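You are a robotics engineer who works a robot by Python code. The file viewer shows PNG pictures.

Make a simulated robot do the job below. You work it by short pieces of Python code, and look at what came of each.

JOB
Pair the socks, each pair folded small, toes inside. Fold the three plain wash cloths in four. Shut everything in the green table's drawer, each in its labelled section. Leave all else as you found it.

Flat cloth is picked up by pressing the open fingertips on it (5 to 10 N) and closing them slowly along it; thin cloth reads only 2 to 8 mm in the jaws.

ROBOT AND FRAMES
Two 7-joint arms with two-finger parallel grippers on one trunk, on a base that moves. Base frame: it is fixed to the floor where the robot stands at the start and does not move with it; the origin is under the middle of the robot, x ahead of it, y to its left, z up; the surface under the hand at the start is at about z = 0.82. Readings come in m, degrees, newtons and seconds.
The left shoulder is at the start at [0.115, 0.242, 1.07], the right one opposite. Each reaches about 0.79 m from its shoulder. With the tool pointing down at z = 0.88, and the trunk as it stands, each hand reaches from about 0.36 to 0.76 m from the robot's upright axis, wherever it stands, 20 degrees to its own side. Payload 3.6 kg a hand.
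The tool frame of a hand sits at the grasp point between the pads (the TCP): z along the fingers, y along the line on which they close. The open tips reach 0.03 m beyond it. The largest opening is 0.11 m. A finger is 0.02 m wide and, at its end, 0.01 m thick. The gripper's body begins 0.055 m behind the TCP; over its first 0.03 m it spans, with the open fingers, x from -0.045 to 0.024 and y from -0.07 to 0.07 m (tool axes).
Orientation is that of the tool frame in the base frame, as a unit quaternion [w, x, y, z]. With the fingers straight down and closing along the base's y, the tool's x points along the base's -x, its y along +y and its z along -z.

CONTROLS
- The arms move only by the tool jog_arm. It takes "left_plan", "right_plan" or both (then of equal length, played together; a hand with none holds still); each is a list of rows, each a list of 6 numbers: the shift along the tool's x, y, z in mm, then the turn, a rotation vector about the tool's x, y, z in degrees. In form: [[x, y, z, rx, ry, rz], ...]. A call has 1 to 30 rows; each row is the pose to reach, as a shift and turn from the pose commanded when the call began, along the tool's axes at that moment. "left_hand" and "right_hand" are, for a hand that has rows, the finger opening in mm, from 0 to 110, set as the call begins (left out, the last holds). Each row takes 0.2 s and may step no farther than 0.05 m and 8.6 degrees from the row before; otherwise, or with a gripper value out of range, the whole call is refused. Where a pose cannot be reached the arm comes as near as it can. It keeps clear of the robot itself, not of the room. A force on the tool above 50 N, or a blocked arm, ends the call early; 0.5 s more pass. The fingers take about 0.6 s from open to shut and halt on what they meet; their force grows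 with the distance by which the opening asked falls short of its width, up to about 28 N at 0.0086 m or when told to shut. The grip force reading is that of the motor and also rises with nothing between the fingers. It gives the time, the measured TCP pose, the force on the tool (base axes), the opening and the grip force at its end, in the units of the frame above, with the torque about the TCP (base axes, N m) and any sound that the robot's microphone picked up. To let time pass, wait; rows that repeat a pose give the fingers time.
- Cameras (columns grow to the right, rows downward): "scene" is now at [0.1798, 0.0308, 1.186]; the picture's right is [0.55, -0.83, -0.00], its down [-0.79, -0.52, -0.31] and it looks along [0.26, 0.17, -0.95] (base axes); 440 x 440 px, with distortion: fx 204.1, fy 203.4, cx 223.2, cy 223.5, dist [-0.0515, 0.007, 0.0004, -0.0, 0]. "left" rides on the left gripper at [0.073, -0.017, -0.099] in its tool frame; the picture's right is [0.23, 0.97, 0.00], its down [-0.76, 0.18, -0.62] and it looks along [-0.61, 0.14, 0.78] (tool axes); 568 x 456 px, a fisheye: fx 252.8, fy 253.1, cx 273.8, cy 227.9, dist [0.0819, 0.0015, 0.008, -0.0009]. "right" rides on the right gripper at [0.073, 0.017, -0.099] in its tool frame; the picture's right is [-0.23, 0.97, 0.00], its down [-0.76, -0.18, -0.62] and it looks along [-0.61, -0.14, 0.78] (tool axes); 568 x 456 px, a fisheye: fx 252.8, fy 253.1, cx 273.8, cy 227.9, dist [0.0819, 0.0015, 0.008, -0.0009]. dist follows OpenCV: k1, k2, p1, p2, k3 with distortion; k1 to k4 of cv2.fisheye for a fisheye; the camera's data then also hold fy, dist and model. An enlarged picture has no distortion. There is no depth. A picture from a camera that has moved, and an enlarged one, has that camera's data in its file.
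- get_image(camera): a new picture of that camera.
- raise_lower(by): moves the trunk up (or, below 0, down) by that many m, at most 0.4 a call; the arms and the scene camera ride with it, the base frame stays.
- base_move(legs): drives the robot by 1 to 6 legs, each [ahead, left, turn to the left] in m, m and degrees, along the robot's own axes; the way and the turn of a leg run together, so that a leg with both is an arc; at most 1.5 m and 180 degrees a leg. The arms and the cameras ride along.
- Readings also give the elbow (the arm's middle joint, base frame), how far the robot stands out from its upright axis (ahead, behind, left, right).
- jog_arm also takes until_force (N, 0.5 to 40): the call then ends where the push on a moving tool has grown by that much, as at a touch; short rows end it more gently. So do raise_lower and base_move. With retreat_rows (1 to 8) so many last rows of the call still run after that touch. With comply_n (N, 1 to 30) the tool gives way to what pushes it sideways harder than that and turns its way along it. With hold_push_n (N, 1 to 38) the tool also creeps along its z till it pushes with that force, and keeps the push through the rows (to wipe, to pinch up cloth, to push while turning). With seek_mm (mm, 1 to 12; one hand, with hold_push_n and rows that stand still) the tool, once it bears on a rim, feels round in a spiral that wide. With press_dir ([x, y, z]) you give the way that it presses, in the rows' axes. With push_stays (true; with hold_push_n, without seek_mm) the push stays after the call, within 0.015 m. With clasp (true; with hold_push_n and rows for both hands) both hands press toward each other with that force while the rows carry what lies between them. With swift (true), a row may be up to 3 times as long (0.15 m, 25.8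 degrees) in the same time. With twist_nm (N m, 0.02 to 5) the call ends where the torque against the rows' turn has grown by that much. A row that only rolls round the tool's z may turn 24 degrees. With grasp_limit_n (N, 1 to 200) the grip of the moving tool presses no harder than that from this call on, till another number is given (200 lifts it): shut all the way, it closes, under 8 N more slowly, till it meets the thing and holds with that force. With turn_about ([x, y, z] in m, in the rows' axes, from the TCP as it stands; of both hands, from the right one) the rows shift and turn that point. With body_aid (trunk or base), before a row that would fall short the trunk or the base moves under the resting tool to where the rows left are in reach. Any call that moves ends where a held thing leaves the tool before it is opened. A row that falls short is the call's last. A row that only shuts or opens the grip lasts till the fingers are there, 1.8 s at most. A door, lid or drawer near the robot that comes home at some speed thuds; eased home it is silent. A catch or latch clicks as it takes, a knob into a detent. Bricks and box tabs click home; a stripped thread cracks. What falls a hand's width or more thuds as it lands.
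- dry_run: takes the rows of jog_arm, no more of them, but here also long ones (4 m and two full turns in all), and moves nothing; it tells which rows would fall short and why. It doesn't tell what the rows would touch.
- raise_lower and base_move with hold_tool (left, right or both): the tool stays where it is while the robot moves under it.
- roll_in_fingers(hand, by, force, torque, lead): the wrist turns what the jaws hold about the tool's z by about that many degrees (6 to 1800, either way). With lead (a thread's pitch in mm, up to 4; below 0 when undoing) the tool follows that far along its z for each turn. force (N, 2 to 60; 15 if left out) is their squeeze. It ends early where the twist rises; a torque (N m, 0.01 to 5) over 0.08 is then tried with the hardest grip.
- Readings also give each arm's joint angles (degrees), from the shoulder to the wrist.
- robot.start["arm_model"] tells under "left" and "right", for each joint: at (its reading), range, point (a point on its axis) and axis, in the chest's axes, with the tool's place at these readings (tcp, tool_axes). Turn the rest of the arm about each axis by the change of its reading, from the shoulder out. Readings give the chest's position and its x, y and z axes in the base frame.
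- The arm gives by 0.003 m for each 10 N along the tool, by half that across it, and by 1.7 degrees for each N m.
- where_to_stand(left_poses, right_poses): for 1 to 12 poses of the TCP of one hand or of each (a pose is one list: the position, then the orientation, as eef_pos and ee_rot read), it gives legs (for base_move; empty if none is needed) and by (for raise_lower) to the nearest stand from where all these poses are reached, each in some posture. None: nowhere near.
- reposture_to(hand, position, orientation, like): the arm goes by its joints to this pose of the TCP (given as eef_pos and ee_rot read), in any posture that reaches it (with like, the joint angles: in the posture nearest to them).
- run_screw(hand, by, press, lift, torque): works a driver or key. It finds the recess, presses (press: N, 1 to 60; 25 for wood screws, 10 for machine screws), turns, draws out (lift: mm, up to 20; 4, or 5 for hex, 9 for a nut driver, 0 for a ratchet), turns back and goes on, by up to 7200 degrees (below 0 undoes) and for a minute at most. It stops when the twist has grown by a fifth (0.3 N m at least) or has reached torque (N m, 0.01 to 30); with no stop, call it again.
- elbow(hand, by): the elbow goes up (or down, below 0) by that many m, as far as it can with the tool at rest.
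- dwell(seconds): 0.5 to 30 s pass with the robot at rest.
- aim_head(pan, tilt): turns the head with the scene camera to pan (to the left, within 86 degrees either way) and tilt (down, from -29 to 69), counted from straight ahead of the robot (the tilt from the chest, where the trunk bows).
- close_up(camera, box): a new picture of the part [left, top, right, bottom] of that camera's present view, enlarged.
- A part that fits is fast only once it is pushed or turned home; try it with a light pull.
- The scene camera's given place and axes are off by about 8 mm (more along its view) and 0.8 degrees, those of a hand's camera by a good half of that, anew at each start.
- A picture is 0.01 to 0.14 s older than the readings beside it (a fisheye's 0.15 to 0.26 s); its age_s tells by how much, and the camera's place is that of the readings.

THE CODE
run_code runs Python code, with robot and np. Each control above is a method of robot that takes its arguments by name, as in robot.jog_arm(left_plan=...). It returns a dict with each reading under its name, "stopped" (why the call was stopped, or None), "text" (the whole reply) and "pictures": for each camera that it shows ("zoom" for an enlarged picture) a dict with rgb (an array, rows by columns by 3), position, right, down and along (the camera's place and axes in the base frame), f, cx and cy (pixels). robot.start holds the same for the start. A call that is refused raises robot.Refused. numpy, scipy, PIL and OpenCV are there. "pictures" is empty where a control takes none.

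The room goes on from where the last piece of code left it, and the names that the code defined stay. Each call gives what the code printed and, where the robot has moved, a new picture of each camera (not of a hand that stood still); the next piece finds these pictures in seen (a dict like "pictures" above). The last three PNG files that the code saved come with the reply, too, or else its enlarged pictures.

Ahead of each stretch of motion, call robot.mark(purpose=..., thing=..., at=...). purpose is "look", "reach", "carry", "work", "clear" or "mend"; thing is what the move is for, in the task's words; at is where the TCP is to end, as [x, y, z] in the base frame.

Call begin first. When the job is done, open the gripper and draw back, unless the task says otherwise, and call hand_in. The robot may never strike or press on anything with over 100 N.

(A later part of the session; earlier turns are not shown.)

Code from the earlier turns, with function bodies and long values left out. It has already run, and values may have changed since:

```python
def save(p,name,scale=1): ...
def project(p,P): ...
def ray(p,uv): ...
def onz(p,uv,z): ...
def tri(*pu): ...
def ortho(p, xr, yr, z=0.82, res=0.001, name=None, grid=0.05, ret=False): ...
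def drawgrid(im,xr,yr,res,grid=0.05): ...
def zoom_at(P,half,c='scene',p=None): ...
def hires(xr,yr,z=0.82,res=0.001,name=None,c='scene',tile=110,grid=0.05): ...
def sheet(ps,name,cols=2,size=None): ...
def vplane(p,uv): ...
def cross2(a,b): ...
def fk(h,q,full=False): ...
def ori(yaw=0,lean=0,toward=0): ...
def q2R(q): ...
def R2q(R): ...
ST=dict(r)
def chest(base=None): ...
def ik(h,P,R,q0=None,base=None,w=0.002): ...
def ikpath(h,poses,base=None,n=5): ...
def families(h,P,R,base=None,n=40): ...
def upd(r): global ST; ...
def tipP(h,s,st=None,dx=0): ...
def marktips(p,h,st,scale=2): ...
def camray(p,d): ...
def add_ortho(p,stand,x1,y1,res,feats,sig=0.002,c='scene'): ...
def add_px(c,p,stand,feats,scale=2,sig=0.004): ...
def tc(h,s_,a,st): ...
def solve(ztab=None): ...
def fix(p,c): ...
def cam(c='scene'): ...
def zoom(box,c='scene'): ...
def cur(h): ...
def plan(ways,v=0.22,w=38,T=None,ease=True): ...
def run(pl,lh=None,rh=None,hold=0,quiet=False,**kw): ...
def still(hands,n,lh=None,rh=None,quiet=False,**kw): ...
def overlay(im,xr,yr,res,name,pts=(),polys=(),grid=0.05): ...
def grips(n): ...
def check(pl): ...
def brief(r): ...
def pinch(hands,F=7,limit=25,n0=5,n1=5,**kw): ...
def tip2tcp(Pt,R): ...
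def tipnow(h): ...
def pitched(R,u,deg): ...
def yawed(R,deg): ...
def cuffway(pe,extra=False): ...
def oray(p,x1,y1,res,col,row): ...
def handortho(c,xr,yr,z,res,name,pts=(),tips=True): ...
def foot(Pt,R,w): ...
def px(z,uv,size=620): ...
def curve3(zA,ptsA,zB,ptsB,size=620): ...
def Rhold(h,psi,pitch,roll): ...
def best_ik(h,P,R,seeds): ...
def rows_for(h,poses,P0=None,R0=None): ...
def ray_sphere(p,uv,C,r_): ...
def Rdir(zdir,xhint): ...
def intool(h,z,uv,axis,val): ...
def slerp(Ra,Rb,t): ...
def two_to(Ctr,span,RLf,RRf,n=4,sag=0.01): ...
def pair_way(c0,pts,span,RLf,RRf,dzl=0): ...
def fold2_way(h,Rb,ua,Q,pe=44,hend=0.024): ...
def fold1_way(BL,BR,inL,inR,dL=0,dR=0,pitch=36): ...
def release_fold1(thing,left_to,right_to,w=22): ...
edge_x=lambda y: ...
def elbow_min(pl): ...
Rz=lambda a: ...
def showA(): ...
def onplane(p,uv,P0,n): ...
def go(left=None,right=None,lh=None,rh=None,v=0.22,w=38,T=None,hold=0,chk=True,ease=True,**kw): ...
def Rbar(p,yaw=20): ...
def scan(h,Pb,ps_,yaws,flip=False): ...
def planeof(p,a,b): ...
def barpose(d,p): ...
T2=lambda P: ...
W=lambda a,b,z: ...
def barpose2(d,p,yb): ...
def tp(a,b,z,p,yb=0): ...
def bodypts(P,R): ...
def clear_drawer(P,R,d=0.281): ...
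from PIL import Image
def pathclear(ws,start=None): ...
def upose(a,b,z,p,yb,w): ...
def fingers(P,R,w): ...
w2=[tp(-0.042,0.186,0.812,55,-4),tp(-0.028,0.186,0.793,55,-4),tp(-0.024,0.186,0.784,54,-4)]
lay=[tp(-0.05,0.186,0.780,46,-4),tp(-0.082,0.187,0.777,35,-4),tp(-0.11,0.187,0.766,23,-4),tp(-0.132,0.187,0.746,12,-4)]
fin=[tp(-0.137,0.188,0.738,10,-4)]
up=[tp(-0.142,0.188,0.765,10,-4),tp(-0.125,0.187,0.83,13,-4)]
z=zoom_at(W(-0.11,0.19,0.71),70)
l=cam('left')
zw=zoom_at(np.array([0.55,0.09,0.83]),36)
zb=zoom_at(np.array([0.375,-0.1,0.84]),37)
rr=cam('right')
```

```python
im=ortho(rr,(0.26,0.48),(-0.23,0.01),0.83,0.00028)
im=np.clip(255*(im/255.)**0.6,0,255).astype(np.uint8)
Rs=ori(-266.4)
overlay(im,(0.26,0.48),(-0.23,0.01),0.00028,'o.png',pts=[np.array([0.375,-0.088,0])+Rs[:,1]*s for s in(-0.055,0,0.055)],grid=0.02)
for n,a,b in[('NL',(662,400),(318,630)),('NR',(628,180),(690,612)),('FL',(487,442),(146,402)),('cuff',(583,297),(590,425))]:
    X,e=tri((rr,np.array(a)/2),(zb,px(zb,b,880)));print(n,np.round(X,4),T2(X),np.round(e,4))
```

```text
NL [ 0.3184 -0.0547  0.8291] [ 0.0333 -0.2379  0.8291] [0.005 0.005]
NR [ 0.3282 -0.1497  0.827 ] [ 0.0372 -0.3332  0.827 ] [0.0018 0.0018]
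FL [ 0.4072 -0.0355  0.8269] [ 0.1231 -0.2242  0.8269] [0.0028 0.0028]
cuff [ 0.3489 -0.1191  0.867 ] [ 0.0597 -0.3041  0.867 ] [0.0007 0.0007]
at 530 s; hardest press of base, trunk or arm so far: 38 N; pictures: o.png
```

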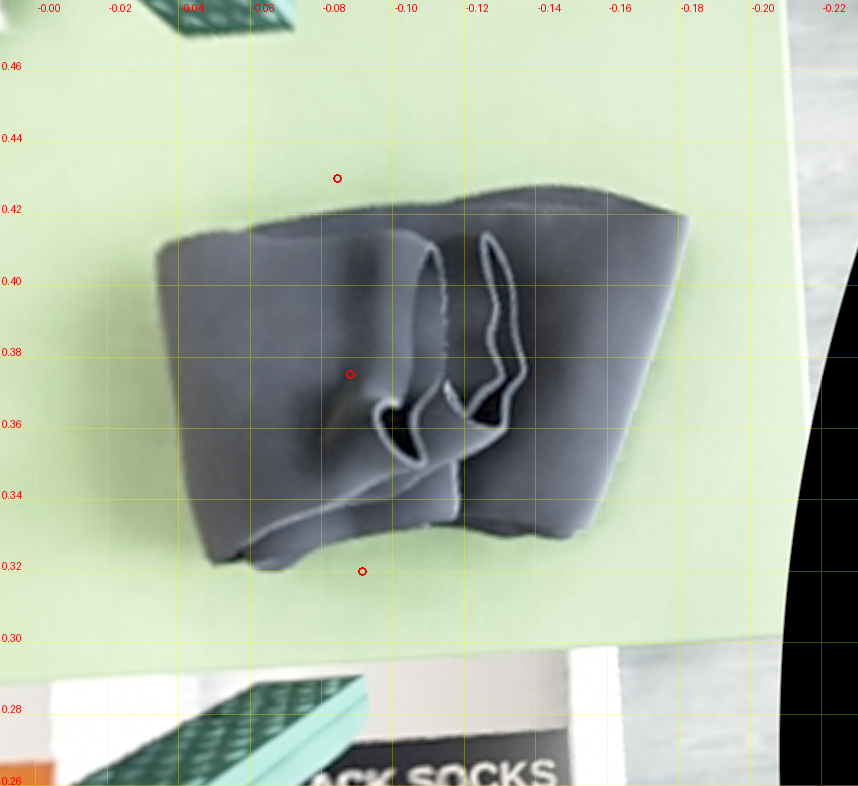

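```python
Rs=ori(-266.4)
g=np.array([0.375,-0.092,0.8495])
def vt(a,b,z,R=Rs): return (tip2tcp(W(a,b,z),R),R)
wb=[(g+[0,0,0.05],Rs),(g,Rs),(g+[-0.005,0,0.06],Rs),vt(-0.02,-0.235,0.90),vt(-0.105,-0.21,0.86),vt(-0.11,-0.205,0.76),vt(-0.11,-0.195,0.682)]
print(check(plan({'right':wb})),pathclear(wb,cur('right')))
for uv,zz in[((690,620),0.817),((450,595),0.817),((240,600),0.817),((450,517),0.838),((640,262),0.845),((200,280),0.845),((740,570),0.83)]:
    X=onz(zw,px(zw,uv,880),zz)[0];print(uv,np.round(X,3),T2(X))
for lean in(25,35,45,55):
    R=ori(-266.4,lean,12);pl=plan({'right':[(tip2tcp([0.47,0.07,0.90],R),R),(tip2tcp([0.515,0.09,0.835],R),R)]})
    print('R white',lean,check(pl),np.round(elbow_min(pl)['right'][-1],3))
for p in(10,15,22,30):
    P,R=upose(0.165,0.30,0.845,p,-4,0.08);pl=plan({'left':[(P+[0,0,0.06],R),(P,R)]})
    print('L orange',p,check(pl),np.round(elbow_min(pl)['left'][-1],3))
```

```text
True [np.float64(0.138), np.float64(0.088), np.float64(0.088), np.float64(0.148), np.float64(0.145), 9, 9]
(690, 620) [0.478 0.022 0.817] [ 0.197  -0.1715  0.817 ]
(450, 595) [0.486 0.089 0.817] [ 0.2097 -0.1052  0.817 ]
(240, 600) [0.48  0.149 0.817] [ 0.2075 -0.045   0.817 ]
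(450, 517) [0.494 0.091 0.838] [ 0.2177 -0.1039  0.838 ]
(640, 262) [0.638 0.021 0.845] [ 0.3568 -0.1823  0.845 ]
(200, 280) [0.617 0.163 0.845] [ 0.345  -0.0395  0.845 ]
(740, 570) [0.484 0.009 0.83 ] [ 0.2026 -0.1844  0.83  ]
right hand would fall short: row 7, 8, 9 (row 7: the arm is stretched; short by 0.017 m and 0.0 degrees; the last pose is in reach with the trunk moved by -0.1 m; with body_aid the robot looks for a place from which the rows are in reach)
R white 25 False [ 0.106 -0.003  1.049]
right hand would fall short: row 9 (row 9: the arm is stretched; short by 0.008 m and 0.0 degrees; the last pose is in reach with the trunk moved by -0.15 m; with body_aid the robot looks for a place from which the rows are in reach)
R white 35 False [ 0.105 -0.003  1.042]
R white 45 True [ 0.101 -0.066  0.983]
R white 55 True [ 0.096 -0.105  0.973]
L orange 10 True [0.055 0.551 1.093]
L orange 15 True [0.044 0.571 1.096]
L orange 22 True [0.03  0.593 1.097]
L orange 30 True [0.017 0.61  1.095]
at 530 s; hardest press of base, trunk or arm so far: 38 N; pictures: scene
```

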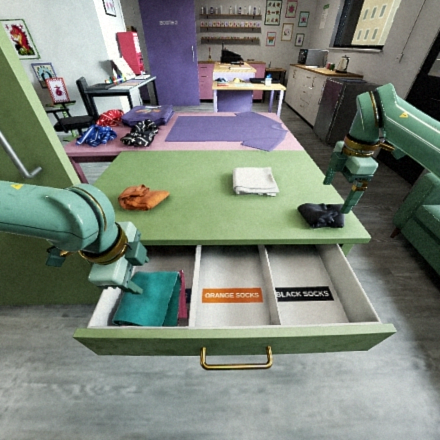

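```python
robot.mark(purpose='reach',thing='black socks',at=[float(x) for x in g])
g=np.array([0.375,-0.092,0.8505])
r=go(right=[(g+[0,0,0.045],Rs),(g,Rs)],v=0.10,w=20)
r=still(['right'],1,rh=42,grasp_limit_n=10)
zb=zoom_at(np.array([0.375,-0.1,0.84]),37);Image.fromarray(np.clip(255*(zb['rgb']/255.)**0.55,0,255).astype(np.uint8)).resize((880,880),Image.LANCZOS).save('b.png')
rr=cam('right');Image.fromarray(np.clip(255*(rr['rgb']/255.)**0.6,0,255).astype(np.uint8)).resize((1136,912),Image.LANCZOS).save('r.png')
```

```text
t=532.0 
 L P[0.1261, 0.3618, 0.8596] F[-0.5, -0.3, -0.5] w0.0603 g0.1 q[129, 45, -123, 129, 100, -72, 15] el[-0.01, 0.62, 1.15]
 R P[0.3746, -0.0915, 0.8509] F[0.2, -0.2, -0.3] w0.1100 g0.0 q[97, 26, -76, 46, -140, 113, 71] el[0.1, -0.17, 1.04]
 hardest press of base, trunk or arm so far: 38 N
t=537.1 
 L P[0.126, 0.3618, 0.8596] F[-0.4, 0.0, -0.4] w0.0603 g0.0 q[129, 45, -123, 129, 100, -72, 15] el[-0.01, 0.62, 1.15]
 R P[0.3746, -0.0914, 0.8511] F[0.6, -0.1, -0.2] w0.0412 g1.2 q[97, 26, -76, 46, -140, 113, 71] el[0.1, -0.17, 1.04]
 hardest press of base, trunk or arm so far: 38 N
at 537 s; hardest press of base, trunk or arm so far: 38 N; pictures: scene, right, b.png, r.png
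```

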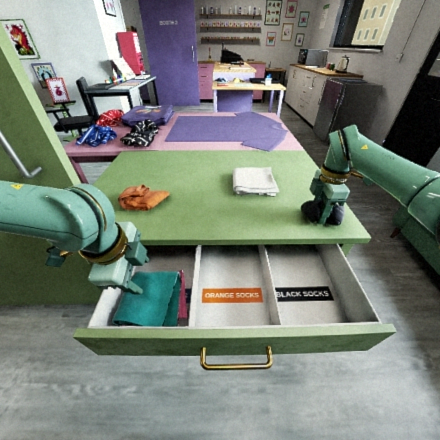

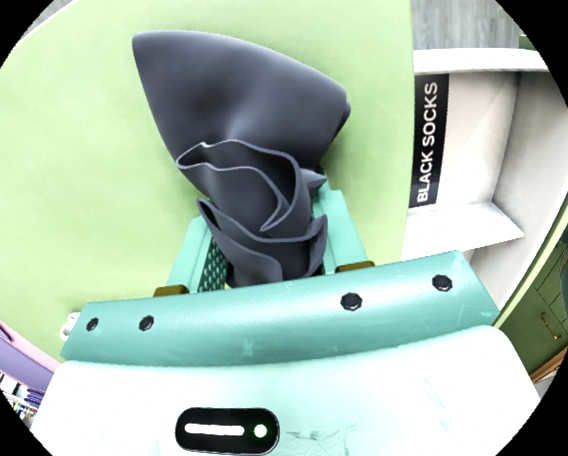

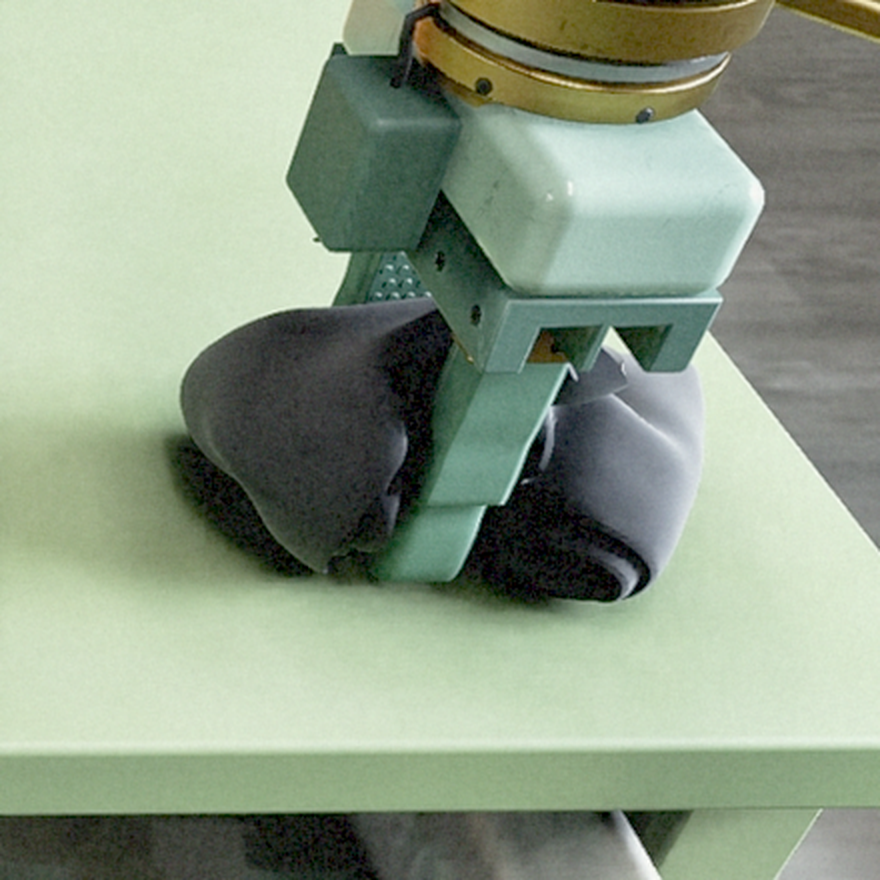

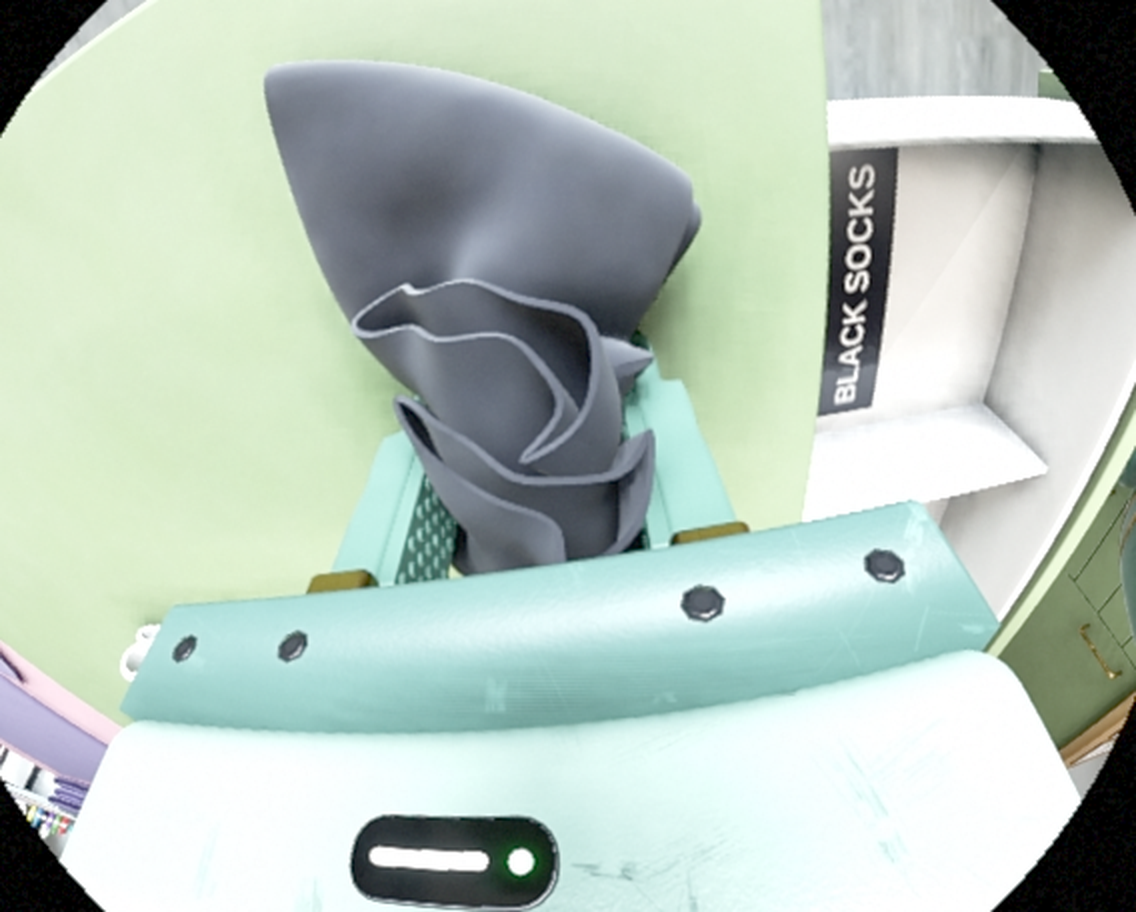

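```python
r=still(['right'],1,rh=28,grasp_limit_n=10)
zb=zoom_at(np.array([0.375,-0.1,0.84]),37);Image.fromarray(np.clip(255*(zb['rgb']/255.)**0.55,0,255).astype(np.uint8)).resize((880,880),Image.LANCZOS).save('b.png')
```

```text
t=538.5 
 L P[0.126, 0.3618, 0.8597] F[-0.4, -0.1, -0.5] w0.0603 g0.0 q[129, 45, -123, 129, 100, -72, 15] el[-0.01, 0.62, 1.15]
 R P[0.3745, -0.0919, 0.851] F[0.8, -0.2, 1.3] w0.0283 g4.4 q[97, 26, -76, 46, -139, 113, 71] el[0.1, -0.17, 1.04]
 hardest press of base, trunk or arm so far: 38 N
at 539 s; hardest press of base, trunk or arm so far: 38 N; pictures: scene, right, b.png
```

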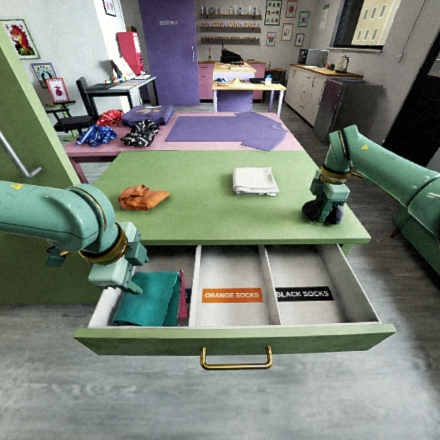

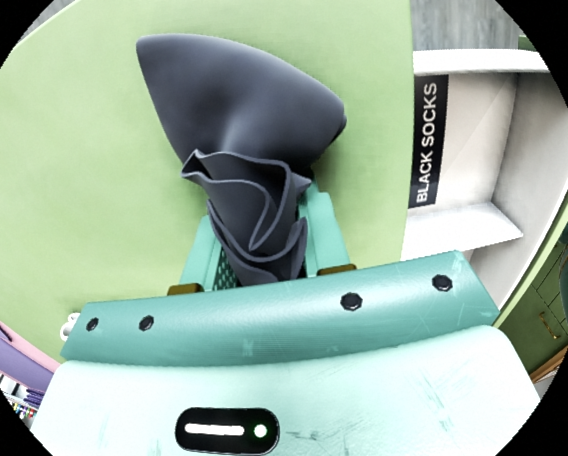

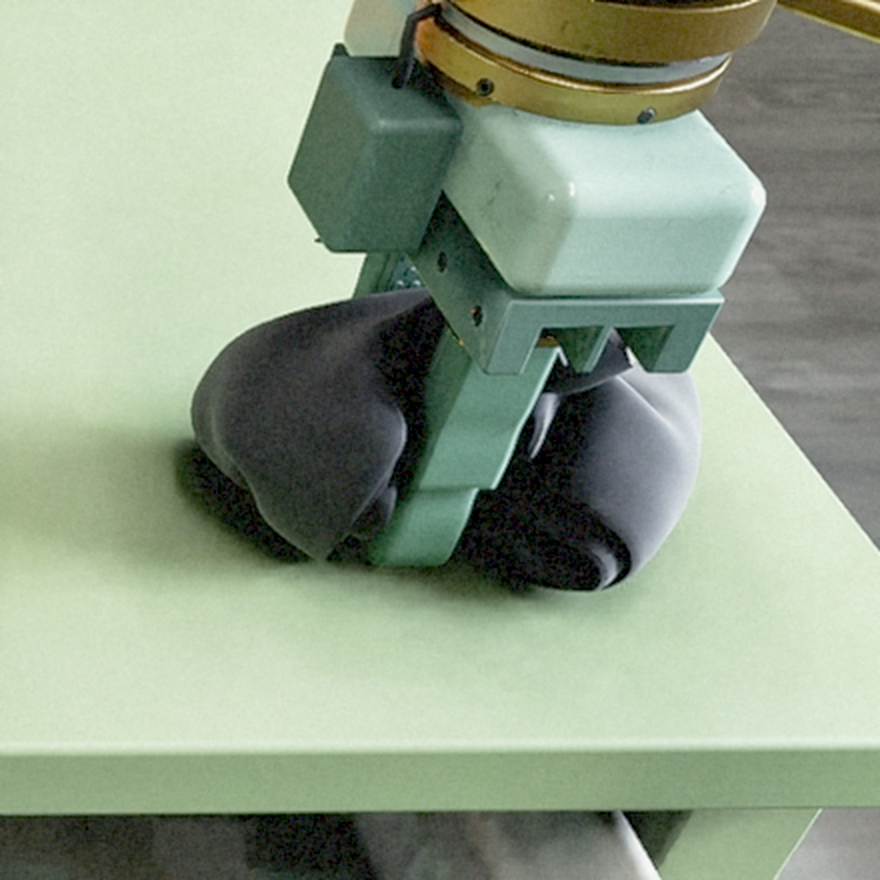

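```python
robot.mark(purpose='carry',thing='black socks',at=[float(x) for x in vt(-0.11,-0.20,0.683)[0]])
wb=[(g+[-0.004,0,0.045],Rs),vt(0.0,-0.245,0.89),vt(-0.095,-0.212,0.865),vt(-0.11,-0.207,0.80),vt(-0.11,-0.206,0.745)]
r=go(right=wb,v=0.15,w=25)
zb=zoom_at(W(-0.11,-0.21,0.72),60);Image.fromarray(np.clip(255*(zb['rgb']/255.)**0.55,0,255).astype(np.uint8)).resize((880,880),Image.LANCZOS).save('b.png')
rr=cam('right');Image.fromarray(np.clip(255*(rr['rgb']/255.)**0.6,0,255).astype(np.uint8)).resize((1136,912),Image.LANCZOS).save('r.png')
```

```text
t=539.3 
 L P[0.1261, 0.3618, 0.8596] F[-0.5, -0.1, -0.7] w0.0603 g0.1 q[129, 45, -123, 129, 100, -72, 15] el[-0.01, 0.62, 1.15]
 R P[0.3667, -0.0908, 0.8984] F[0.5, -0.4, -0.8] w0.0279 g3.3 q[102, 29, -78, 52, -139, 119, 71] el[0.09, -0.18, 1.06]
 STOPPED: stopped in row 3 (right hand): the held thing left the tool; the commanded pose is now the measured one
 hardest press of base, trunk or arm so far: 38 N | stopped in row 3 (right hand): the held thing left the tool; the commanded pose is now the measured one
at 540 s; hardest press of base, trunk or arm so far: 38 N; pictures: scene, right, b.png, r.png
```

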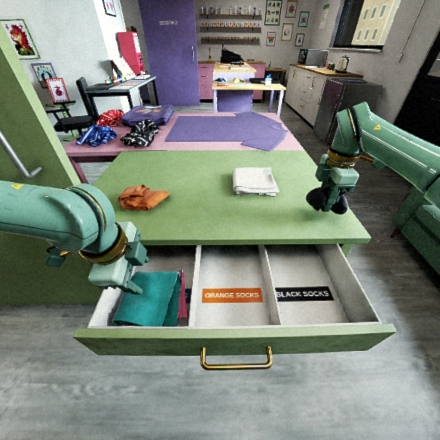

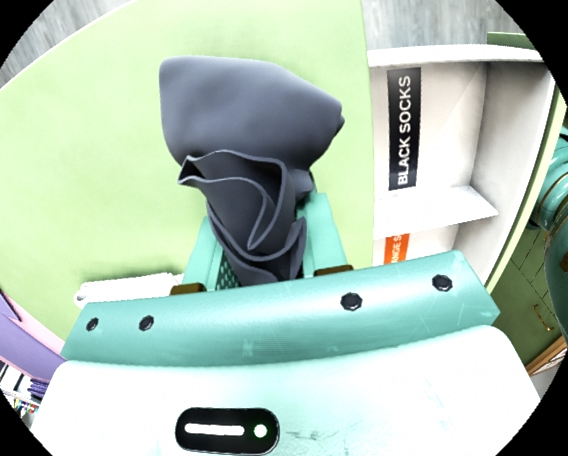

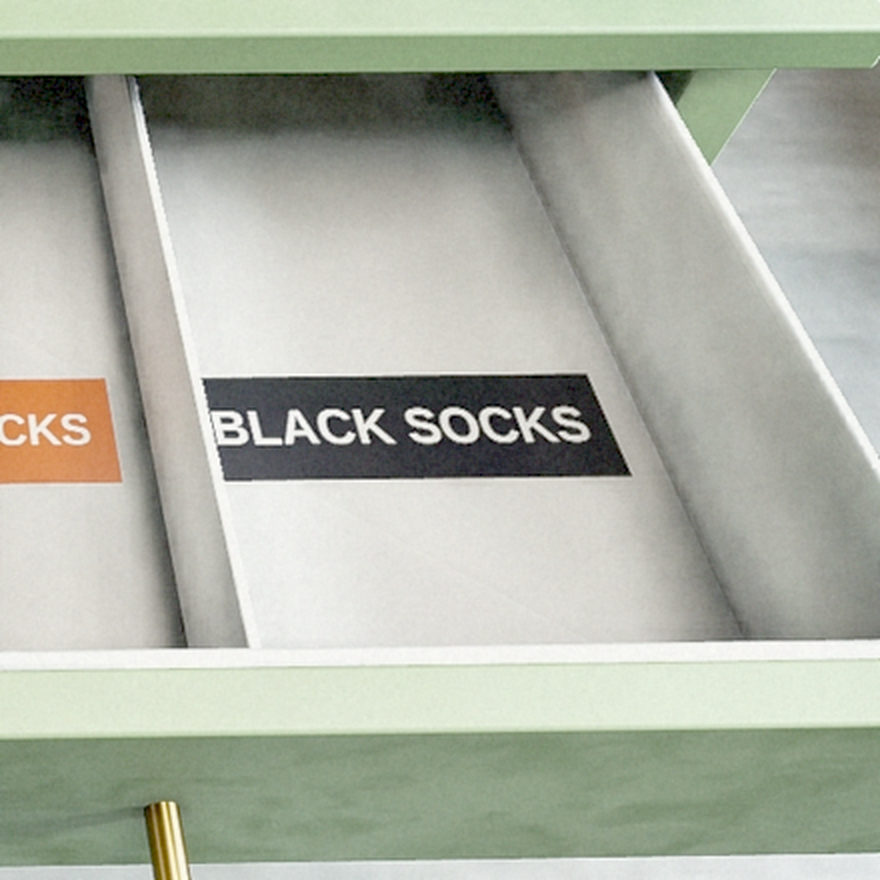

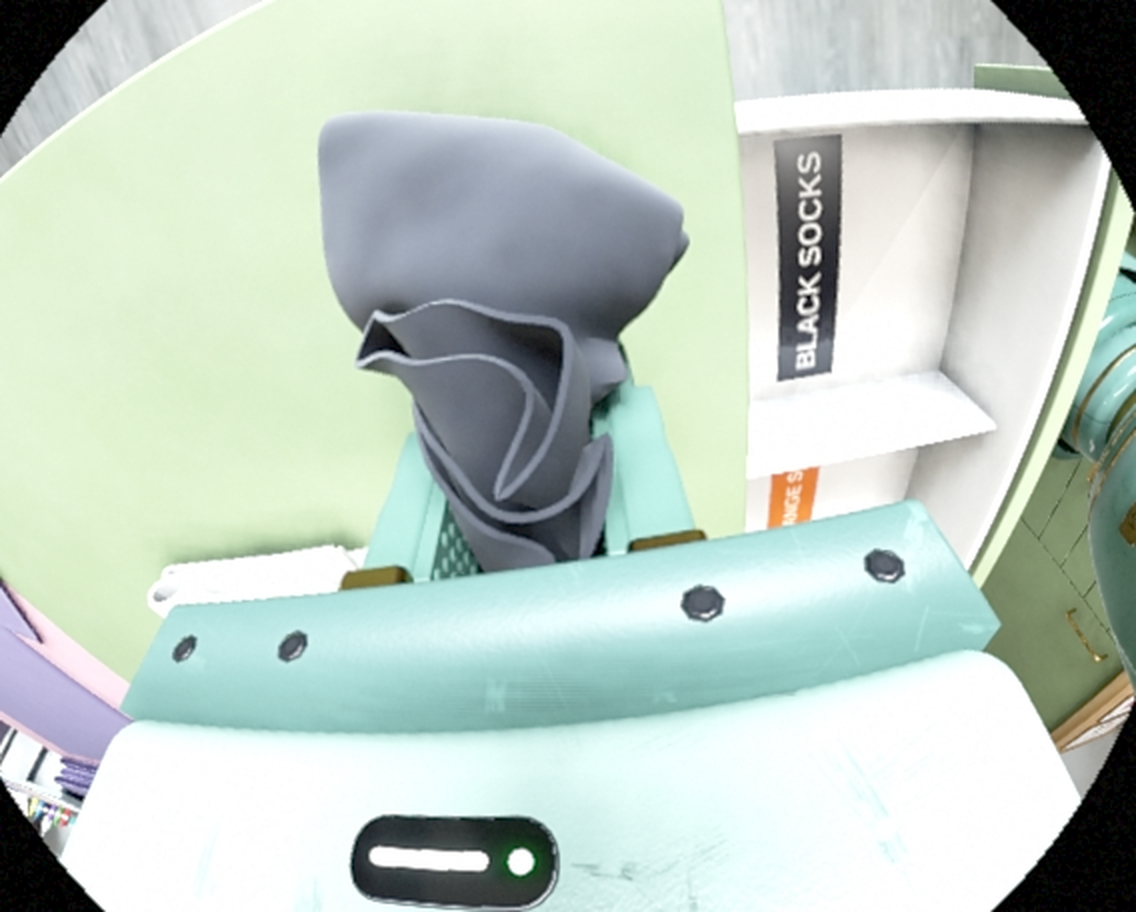

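```python
zb=zoom_at(np.array([0.37,-0.1,0.865]),37);Image.fromarray(np.clip(255*(zb['rgb']/255.)**0.5,0,255).astype(np.uint8)).resize((880,880),Image.LANCZOS).save('b.png')
print(ST['right_width'],ST['right_grip_force'])
```

```text
0.0279 3.3
at 540 s; hardest press of base, trunk or arm so far: 38 N; pictures: b.png
```

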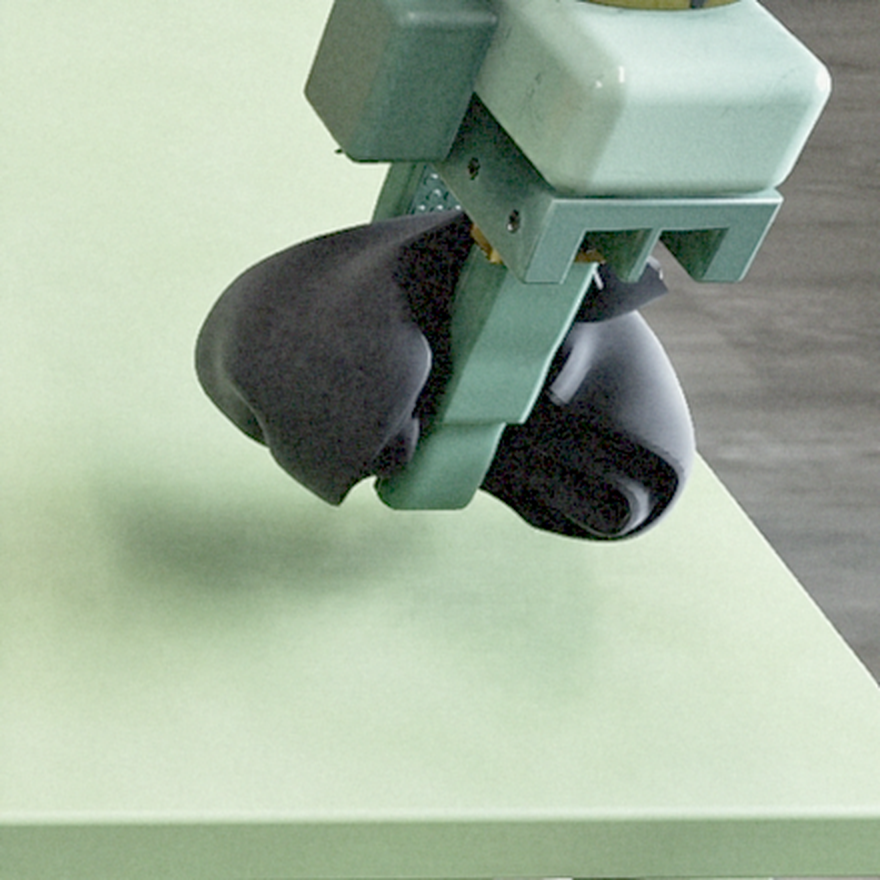

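```python
wb=[vt(0.0,-0.245,0.89),vt(-0.095,-0.212,0.865),vt(-0.11,-0.207,0.80),vt(-0.11,-0.206,0.735)]
r=go(right=wb,rh=21,v=0.14,w=25,grasp_limit_n=12)
zb=zoom_at(W(-0.11,-0.21,0.72),60);Image.fromarray(np.clip(255*(zb['rgb']/255.)**0.55,0,255).astype(np.uint8)).resize((880,880),Image.LANCZOS).save('b.png')
rr=cam('right');Image.fromarray(np.clip(255*(rr['rgb']/255.)**0.6,0,255).astype(np.uint8)).resize((1136,912),Image.LANCZOS).save('r.png')
```

```text
t=543.0 
 L P[0.1262, 0.3618, 0.8596] F[-0.3, 0.0, -0.7] w0.0603 g0.1 q[129, 45, -123, 129, 100, -72, 15] el[-0.01, 0.62, 1.15]
 R P[0.173, -0.0318, 0.7651] F[0.6, -0.2, -0.7] w0.0233 g6.1 q[75, 48, -74, 110, -147, 111, 113] el[0.02, -0.27, 0.96]
 hardest press of base, trunk or arm so far: 38 N
at 544 s; hardest press of base, trunk or arm so far: 38 N; pictures: scene, right, b.png, r.png
```

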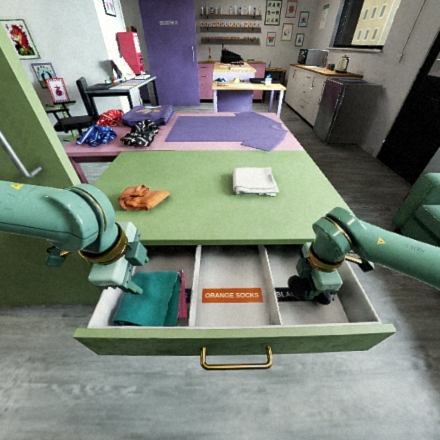

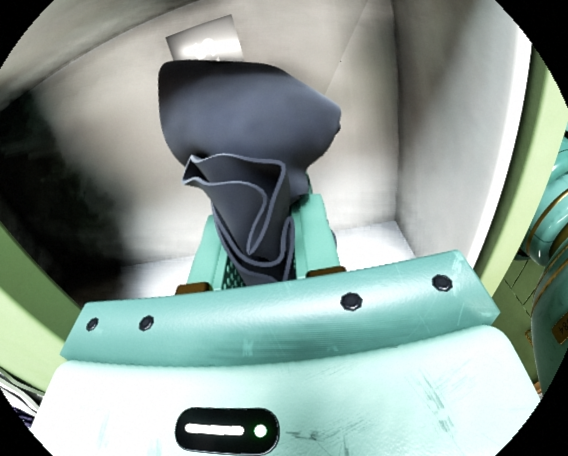

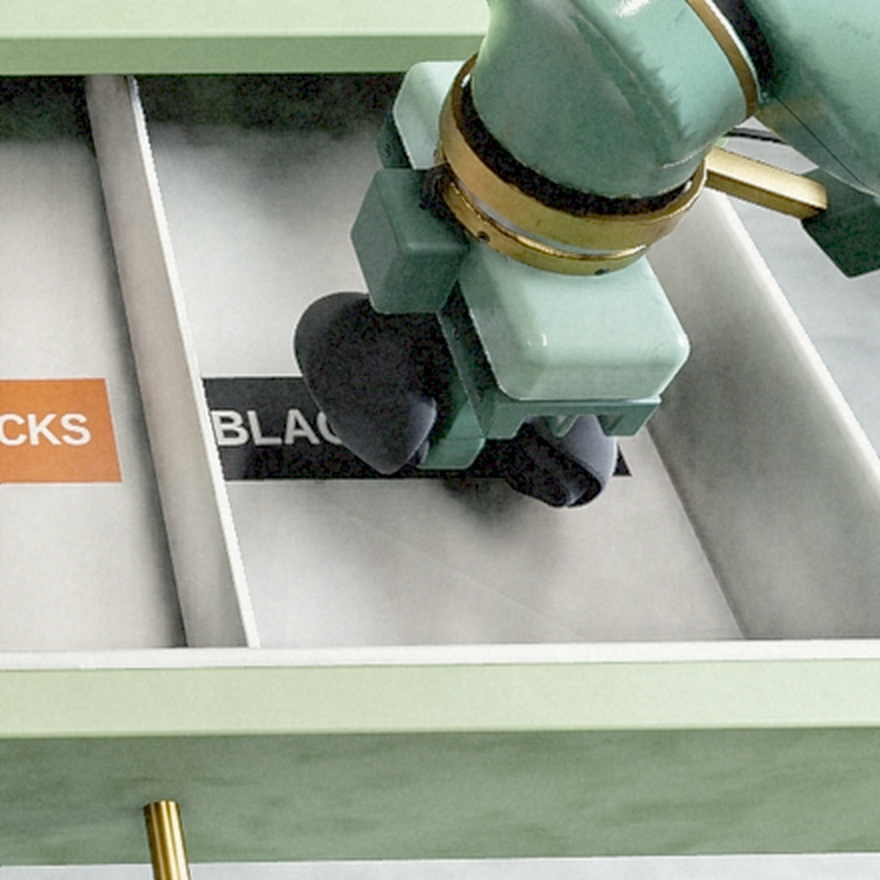

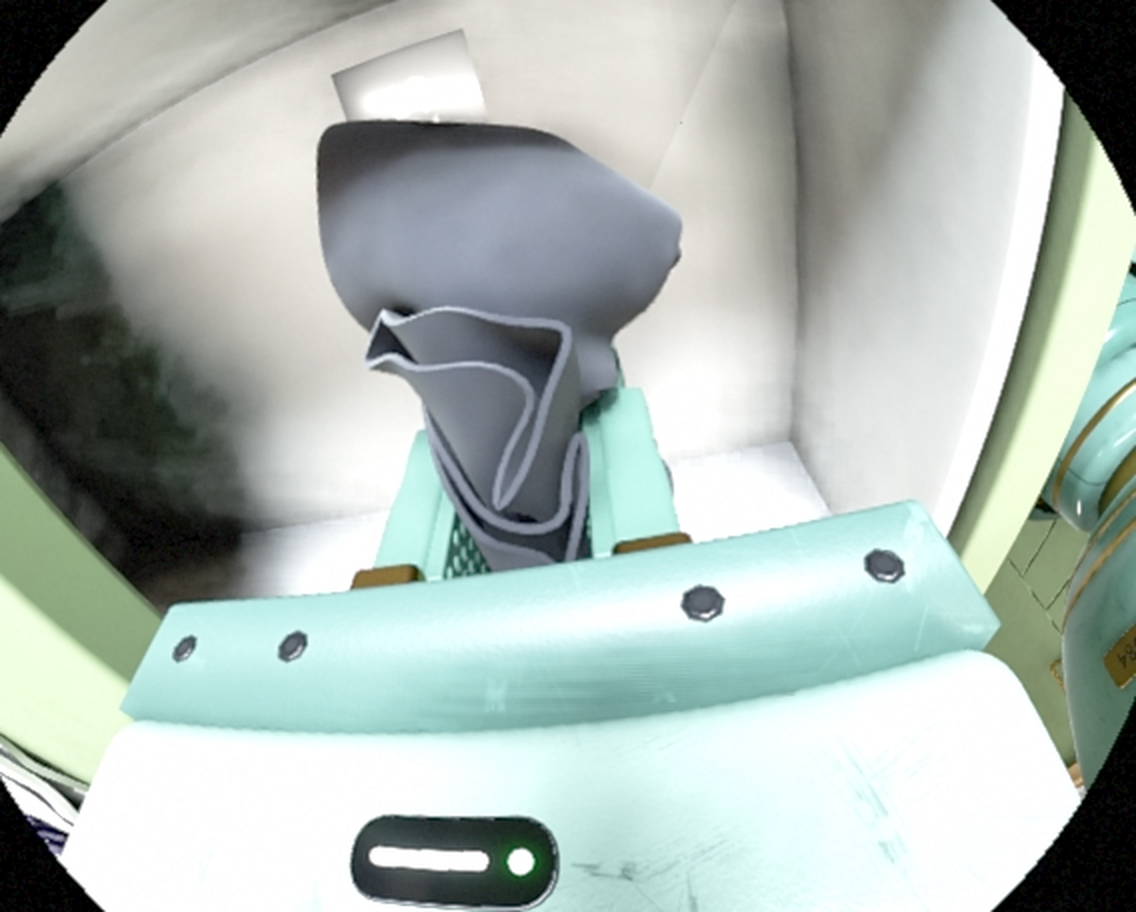

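```python
r=go(right=[vt(-0.11,-0.204,0.712),vt(-0.11,-0.196,0.687)],v=0.06,w=25)
robot.mark(purpose='clear',thing='black socks',at=[float(x) for x in vt(-0.105,-0.196,0.83)[0]])
still(['right'],1,rh=104,quiet=True)
r=go(right=[vt(-0.11,-0.196,0.75),vt(-0.10,-0.196,0.83)],v=0.14,w=25)
zb=zoom_at(W(-0.11,-0.21,0.70),45);Image.fromarray(np.clip(255*(zb['rgb']/255.)**0.55,0,255).astype(np.uint8)).resize((880,880),Image.LANCZOS).save('b.png')
rr=cam('right');Image.fromarray(np.clip(255*(rr['rgb']/255.)**0.6,0,255).astype(np.uint8)).resize((1136,912),Image.LANCZOS).save('r.png')
```

```text
t=545.1 
 L P[0.1263, 0.3619, 0.8595] F[0.0, -0.2, -0.6] w0.0603 g0.1 q[129, 45, -123, 129, 100, -72, 15] el[-0.01, 0.62, 1.15]
 R P[0.1739, -0.0212, 0.7168] F[0.6, -0.4, 0.3] w0.0233 g6.0 q[69, 44, -74, 106, -150, 105, 115] el[0.01, -0.26, 0.94]
 hardest press of base, trunk or arm so far: 38 N
t=548.0 
 L P[0.1263, 0.3619, 0.8594] F[-0.1, -0.1, -0.6] w0.0603 g0.0 q[129, 45, -123, 129, 100, -72, 15] el[-0.01, 0.62, 1.15]
 R P[0.1815, -0.0215, 0.861] F[0.5, 0.0, -0.7] w0.1040 g0.0 q[88, 47, -72, 112, -142, 123, 109] el[0.04, -0.27, 1.01]
 hardest press of base, trunk or arm so far: 38 N
at 548 s; hardest press of base, trunk or arm so far: 38 N; pictures: scene, right, b.png, r.png
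```

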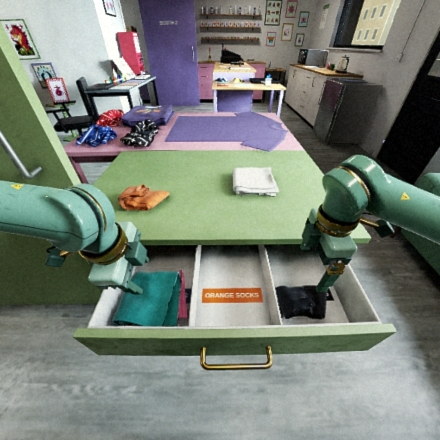

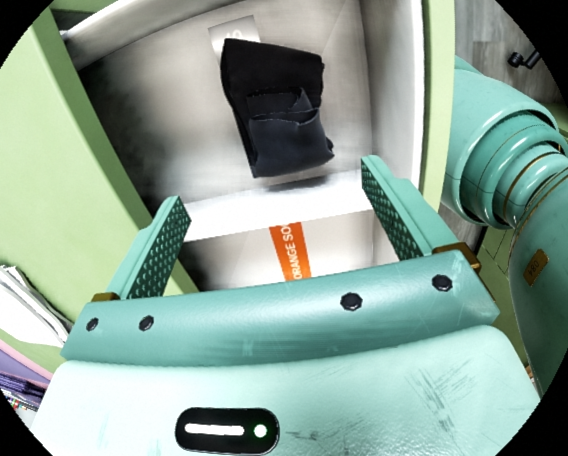

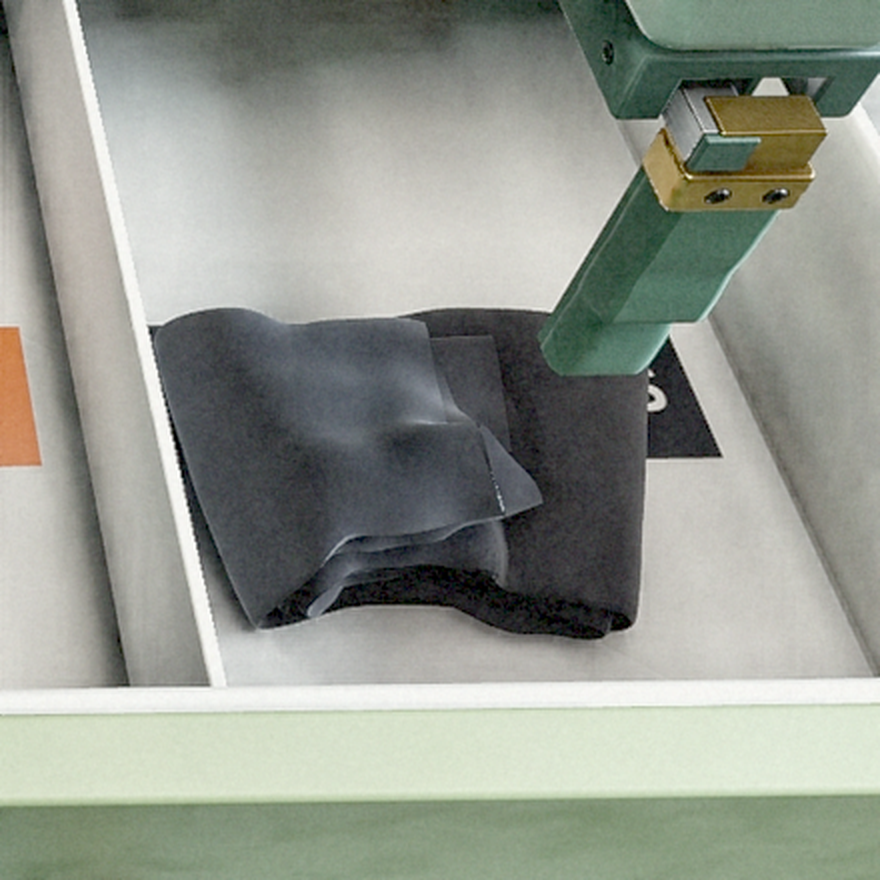

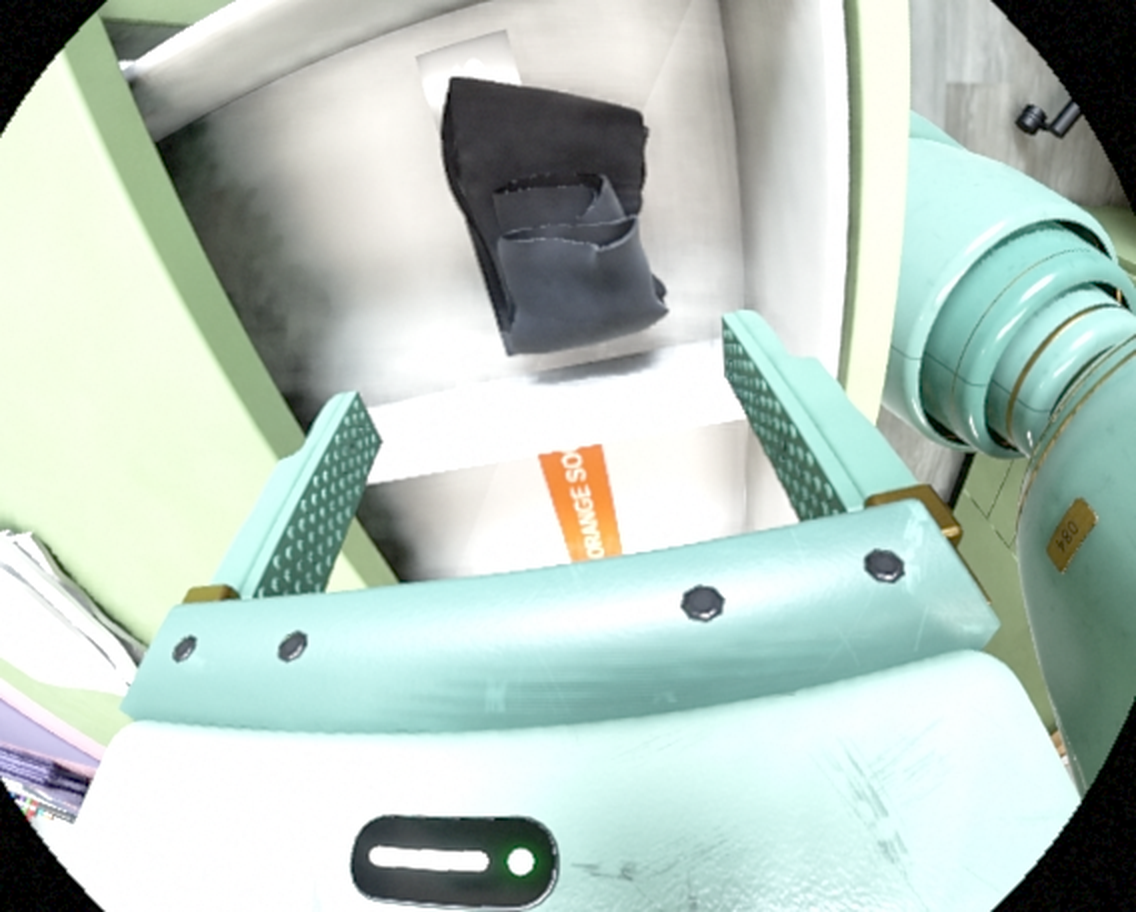

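```python
zo=zoom_at(np.array([0.425,0.455,0.835]),37);Image.fromarray(zo['rgb']).resize((880,880),Image.LANCZOS).save('z.png')
im=ortho(zo,(0.33,0.53),(0.35,0.57),0.825,0.00026)
overlay(im,(0.33,0.53),(0.35,0.57),0.00026,'o.png',grid=0.02)
for p in(0,5,8,12):
  for xx in(0.425,0.41,0.395):
    R=Rbar(p,0);P=tip2tcp([xx,0.48,0.8205+0.06*np.sin(np.radians(p))],R);pl=plan({'left':[(P+[-0.02,0,0.07],R),(P,R)]})
    N=len(pl['left']);t=robot.dry_run(left_plan=rows_for('left',pl['left'][-1:]))['text']
    print(p,xx,t[:230] if 'fall short' in t else 'ok')
```

```text
0 0.425 left hand would fall short: row 1 (row 1: the arm is stretched; short by 0.046 m and 2.0 degrees; the last pose is in reach with the trunk moved by -0.15 m; with body_aid the robot looks for a place from which the rows are in reac
0 0.41 left hand would fall short: row 1 (row 1: the arm is stretched; short by 0.032 m and 1.0 degrees; the last pose is in reach with the trunk moved by -0.1 m; with body_aid the robot looks for a place from which the rows are in reach
0 0.395 left hand would fall short: row 1 (row 1: the arm is stretched; short by 0.019 m and 1.0 degrees; the last pose is in reach with the trunk moved by -0.05 m; with body_aid the robot looks for a place from which the rows are in reac
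5 0.425 left hand would fall short: row 1 (row 1: the arm is stretched; short by 0.03 m and 1.0 degrees; the last pose is in reach with the trunk moved by -0.1 m; with body_aid the robot looks for a place from which the rows are in reach)
5 0.41 left hand would fall short: row 1 (row 1: the arm is stretched; short by 0.015 m and 0.0 degrees; the last pose is in reach with the trunk moved by -0.05 m; with body_aid the robot looks for a place from which the rows are in reac
5 0.395 ok
8 0.425 left hand would fall short: row 1 (row 1: the arm is stretched; short by 0.019 m and 0.0 degrees; the last pose is in reach with the trunk moved by -0.05 m; with body_aid the robot looks for a place from which the rows are in reac
8 0.41 left hand would fall short: row 1 (row 1: the arm is stretched; short by 0.004 m and 0.0 degrees; the last pose is in reach with the trunk moved by -0.15 m; with body_aid the robot looks for a place from which the rows are in reac
8 0.395 ok
12 0.425 left hand would fall short: row 1 (row 1: the arm is stretched; short by 0.004 m and 0.0 degrees; the last pose is in reach with the trunk moved by -0.15 m; with body_aid the robot looks for a place from which the rows are in reac
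12 0.41 ok
12 0.395 ok
at 548 s; hardest press of base, trunk or arm so far: 38 N; pictures: scene, z.png, o.png
```

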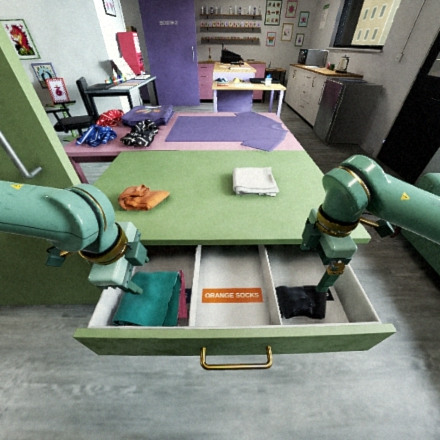

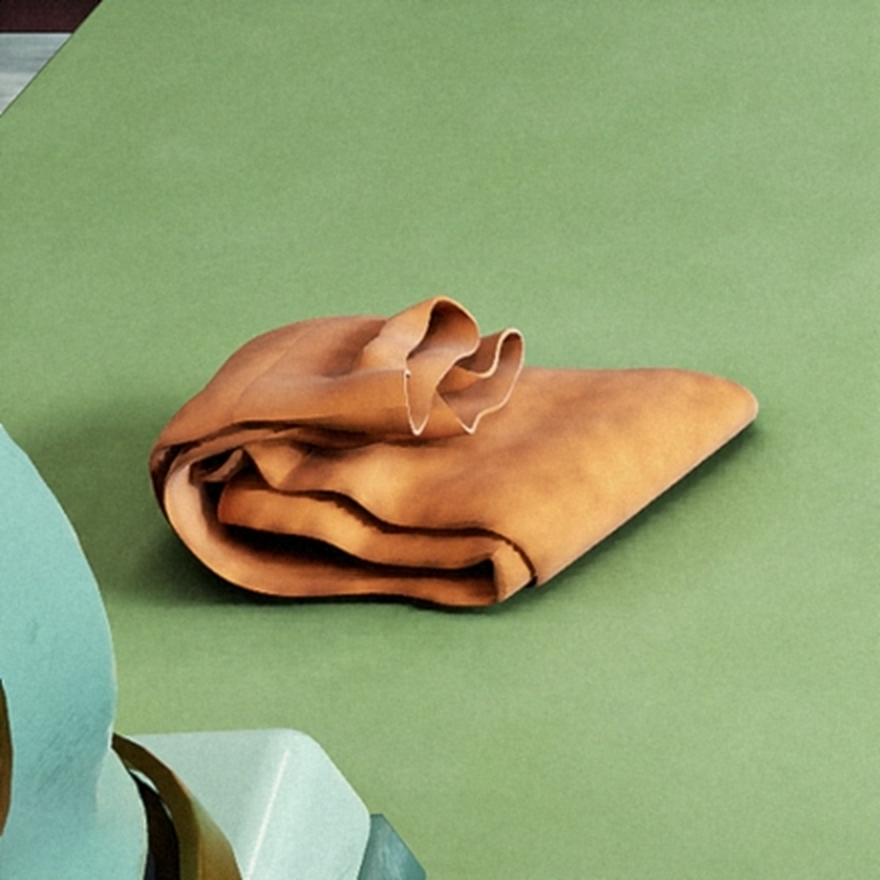

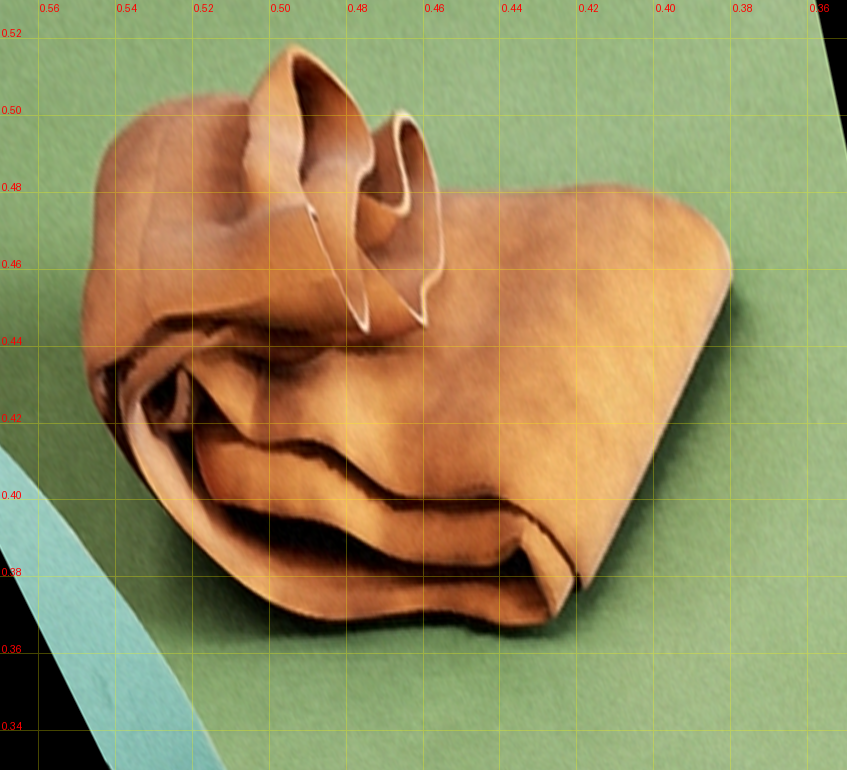

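```python
hd=np.radians(3.2);SH=0.07*np.array([np.cos(hd),np.sin(hd),0])
def sh(ws): return [(P-SH,R) for P,R in ws]
Ro=Rbar(0,0)
go_=np.array([0.422,0.478,0.8505])
wo=[(go_+[-0.01,0,0.075],Ro),(go_,Ro),(go_+[-0.01,-0.005,0.055],Ro),vt(0.0,0.12,0.89,Ro),vt(-0.10,0.01,0.86,Ro),vt(-0.11,0.003,0.80,Ro),vt(-0.11,0.008,0.687,Ro)]
pl=plan({'left':sh(wo)});print('orange',check(pl),np.round(elbow_min(pl)['left'][[0,3,6,-1]],3))
def Rw(lean,yaw=3.6): return ori(-180+yaw,lean,yaw)
def wt(a,b,z,lean): R=Rw(lean);return (tip2tcp(W(a,b,z),R),R)
for lean in(25,32,40):
    ww=[wt(0.05,-0.16,0.89,12),wt(0.235,-0.108,0.88,lean),wt(0.245,-0.108,0.834,lean),wt(0.008,-0.02,0.834,lean)]
    pl=plan({'right':sh(ww)});print('white',lean,check(pl),np.round(elbow_min(pl)['right'][[-8,-5,-1]],3))
    q=np.array(ST['right_joint angles'],float)
    for P,R in pl['right']: q,e,ea,el=ik('right',P,R,q)
    print(np.round(q))
print(robot.start['arm_model']['right'] if False else [j['range'] for j in robot.start['arm_model']['right']['joints']] if 'joints' in robot.start['arm_model']['right'] else robot.start['arm_model']['right'].keys())
```

```text
orange True [[-0.015  0.628  1.156]
 [ 0.039  0.567  1.14 ]
 [ 0.063  0.529  1.115]
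 [ 0.089  0.408  1.083]]
white 25 True [[ 0.109 -0.13   1.071]
 [ 0.112 -0.094  1.039]
 [ 0.106 -0.138  1.044]]
[ 100.   20.  -92.  111. -155.  108.   56.]
white 32 True [[ 0.105 -0.145  1.065]
 [ 0.108 -0.118  1.029]
 [ 0.106 -0.138  1.046]]
[ 101.   20.  -95.  115. -163.  108.   62.]
white 40 True [[ 0.101 -0.16   1.057]
 [ 0.102 -0.137  1.017]
 [ 0.109 -0.121  1.099]]
[ 112.   17. -111.  119. -163.   99.   81.]
dict_keys(['at', 'range', 'point', 'axis', 'slides', 'tcp', 'tool_axes'])
at 548 s; hardest press of base, trunk or arm so far: 38 N; pictures: scene
```

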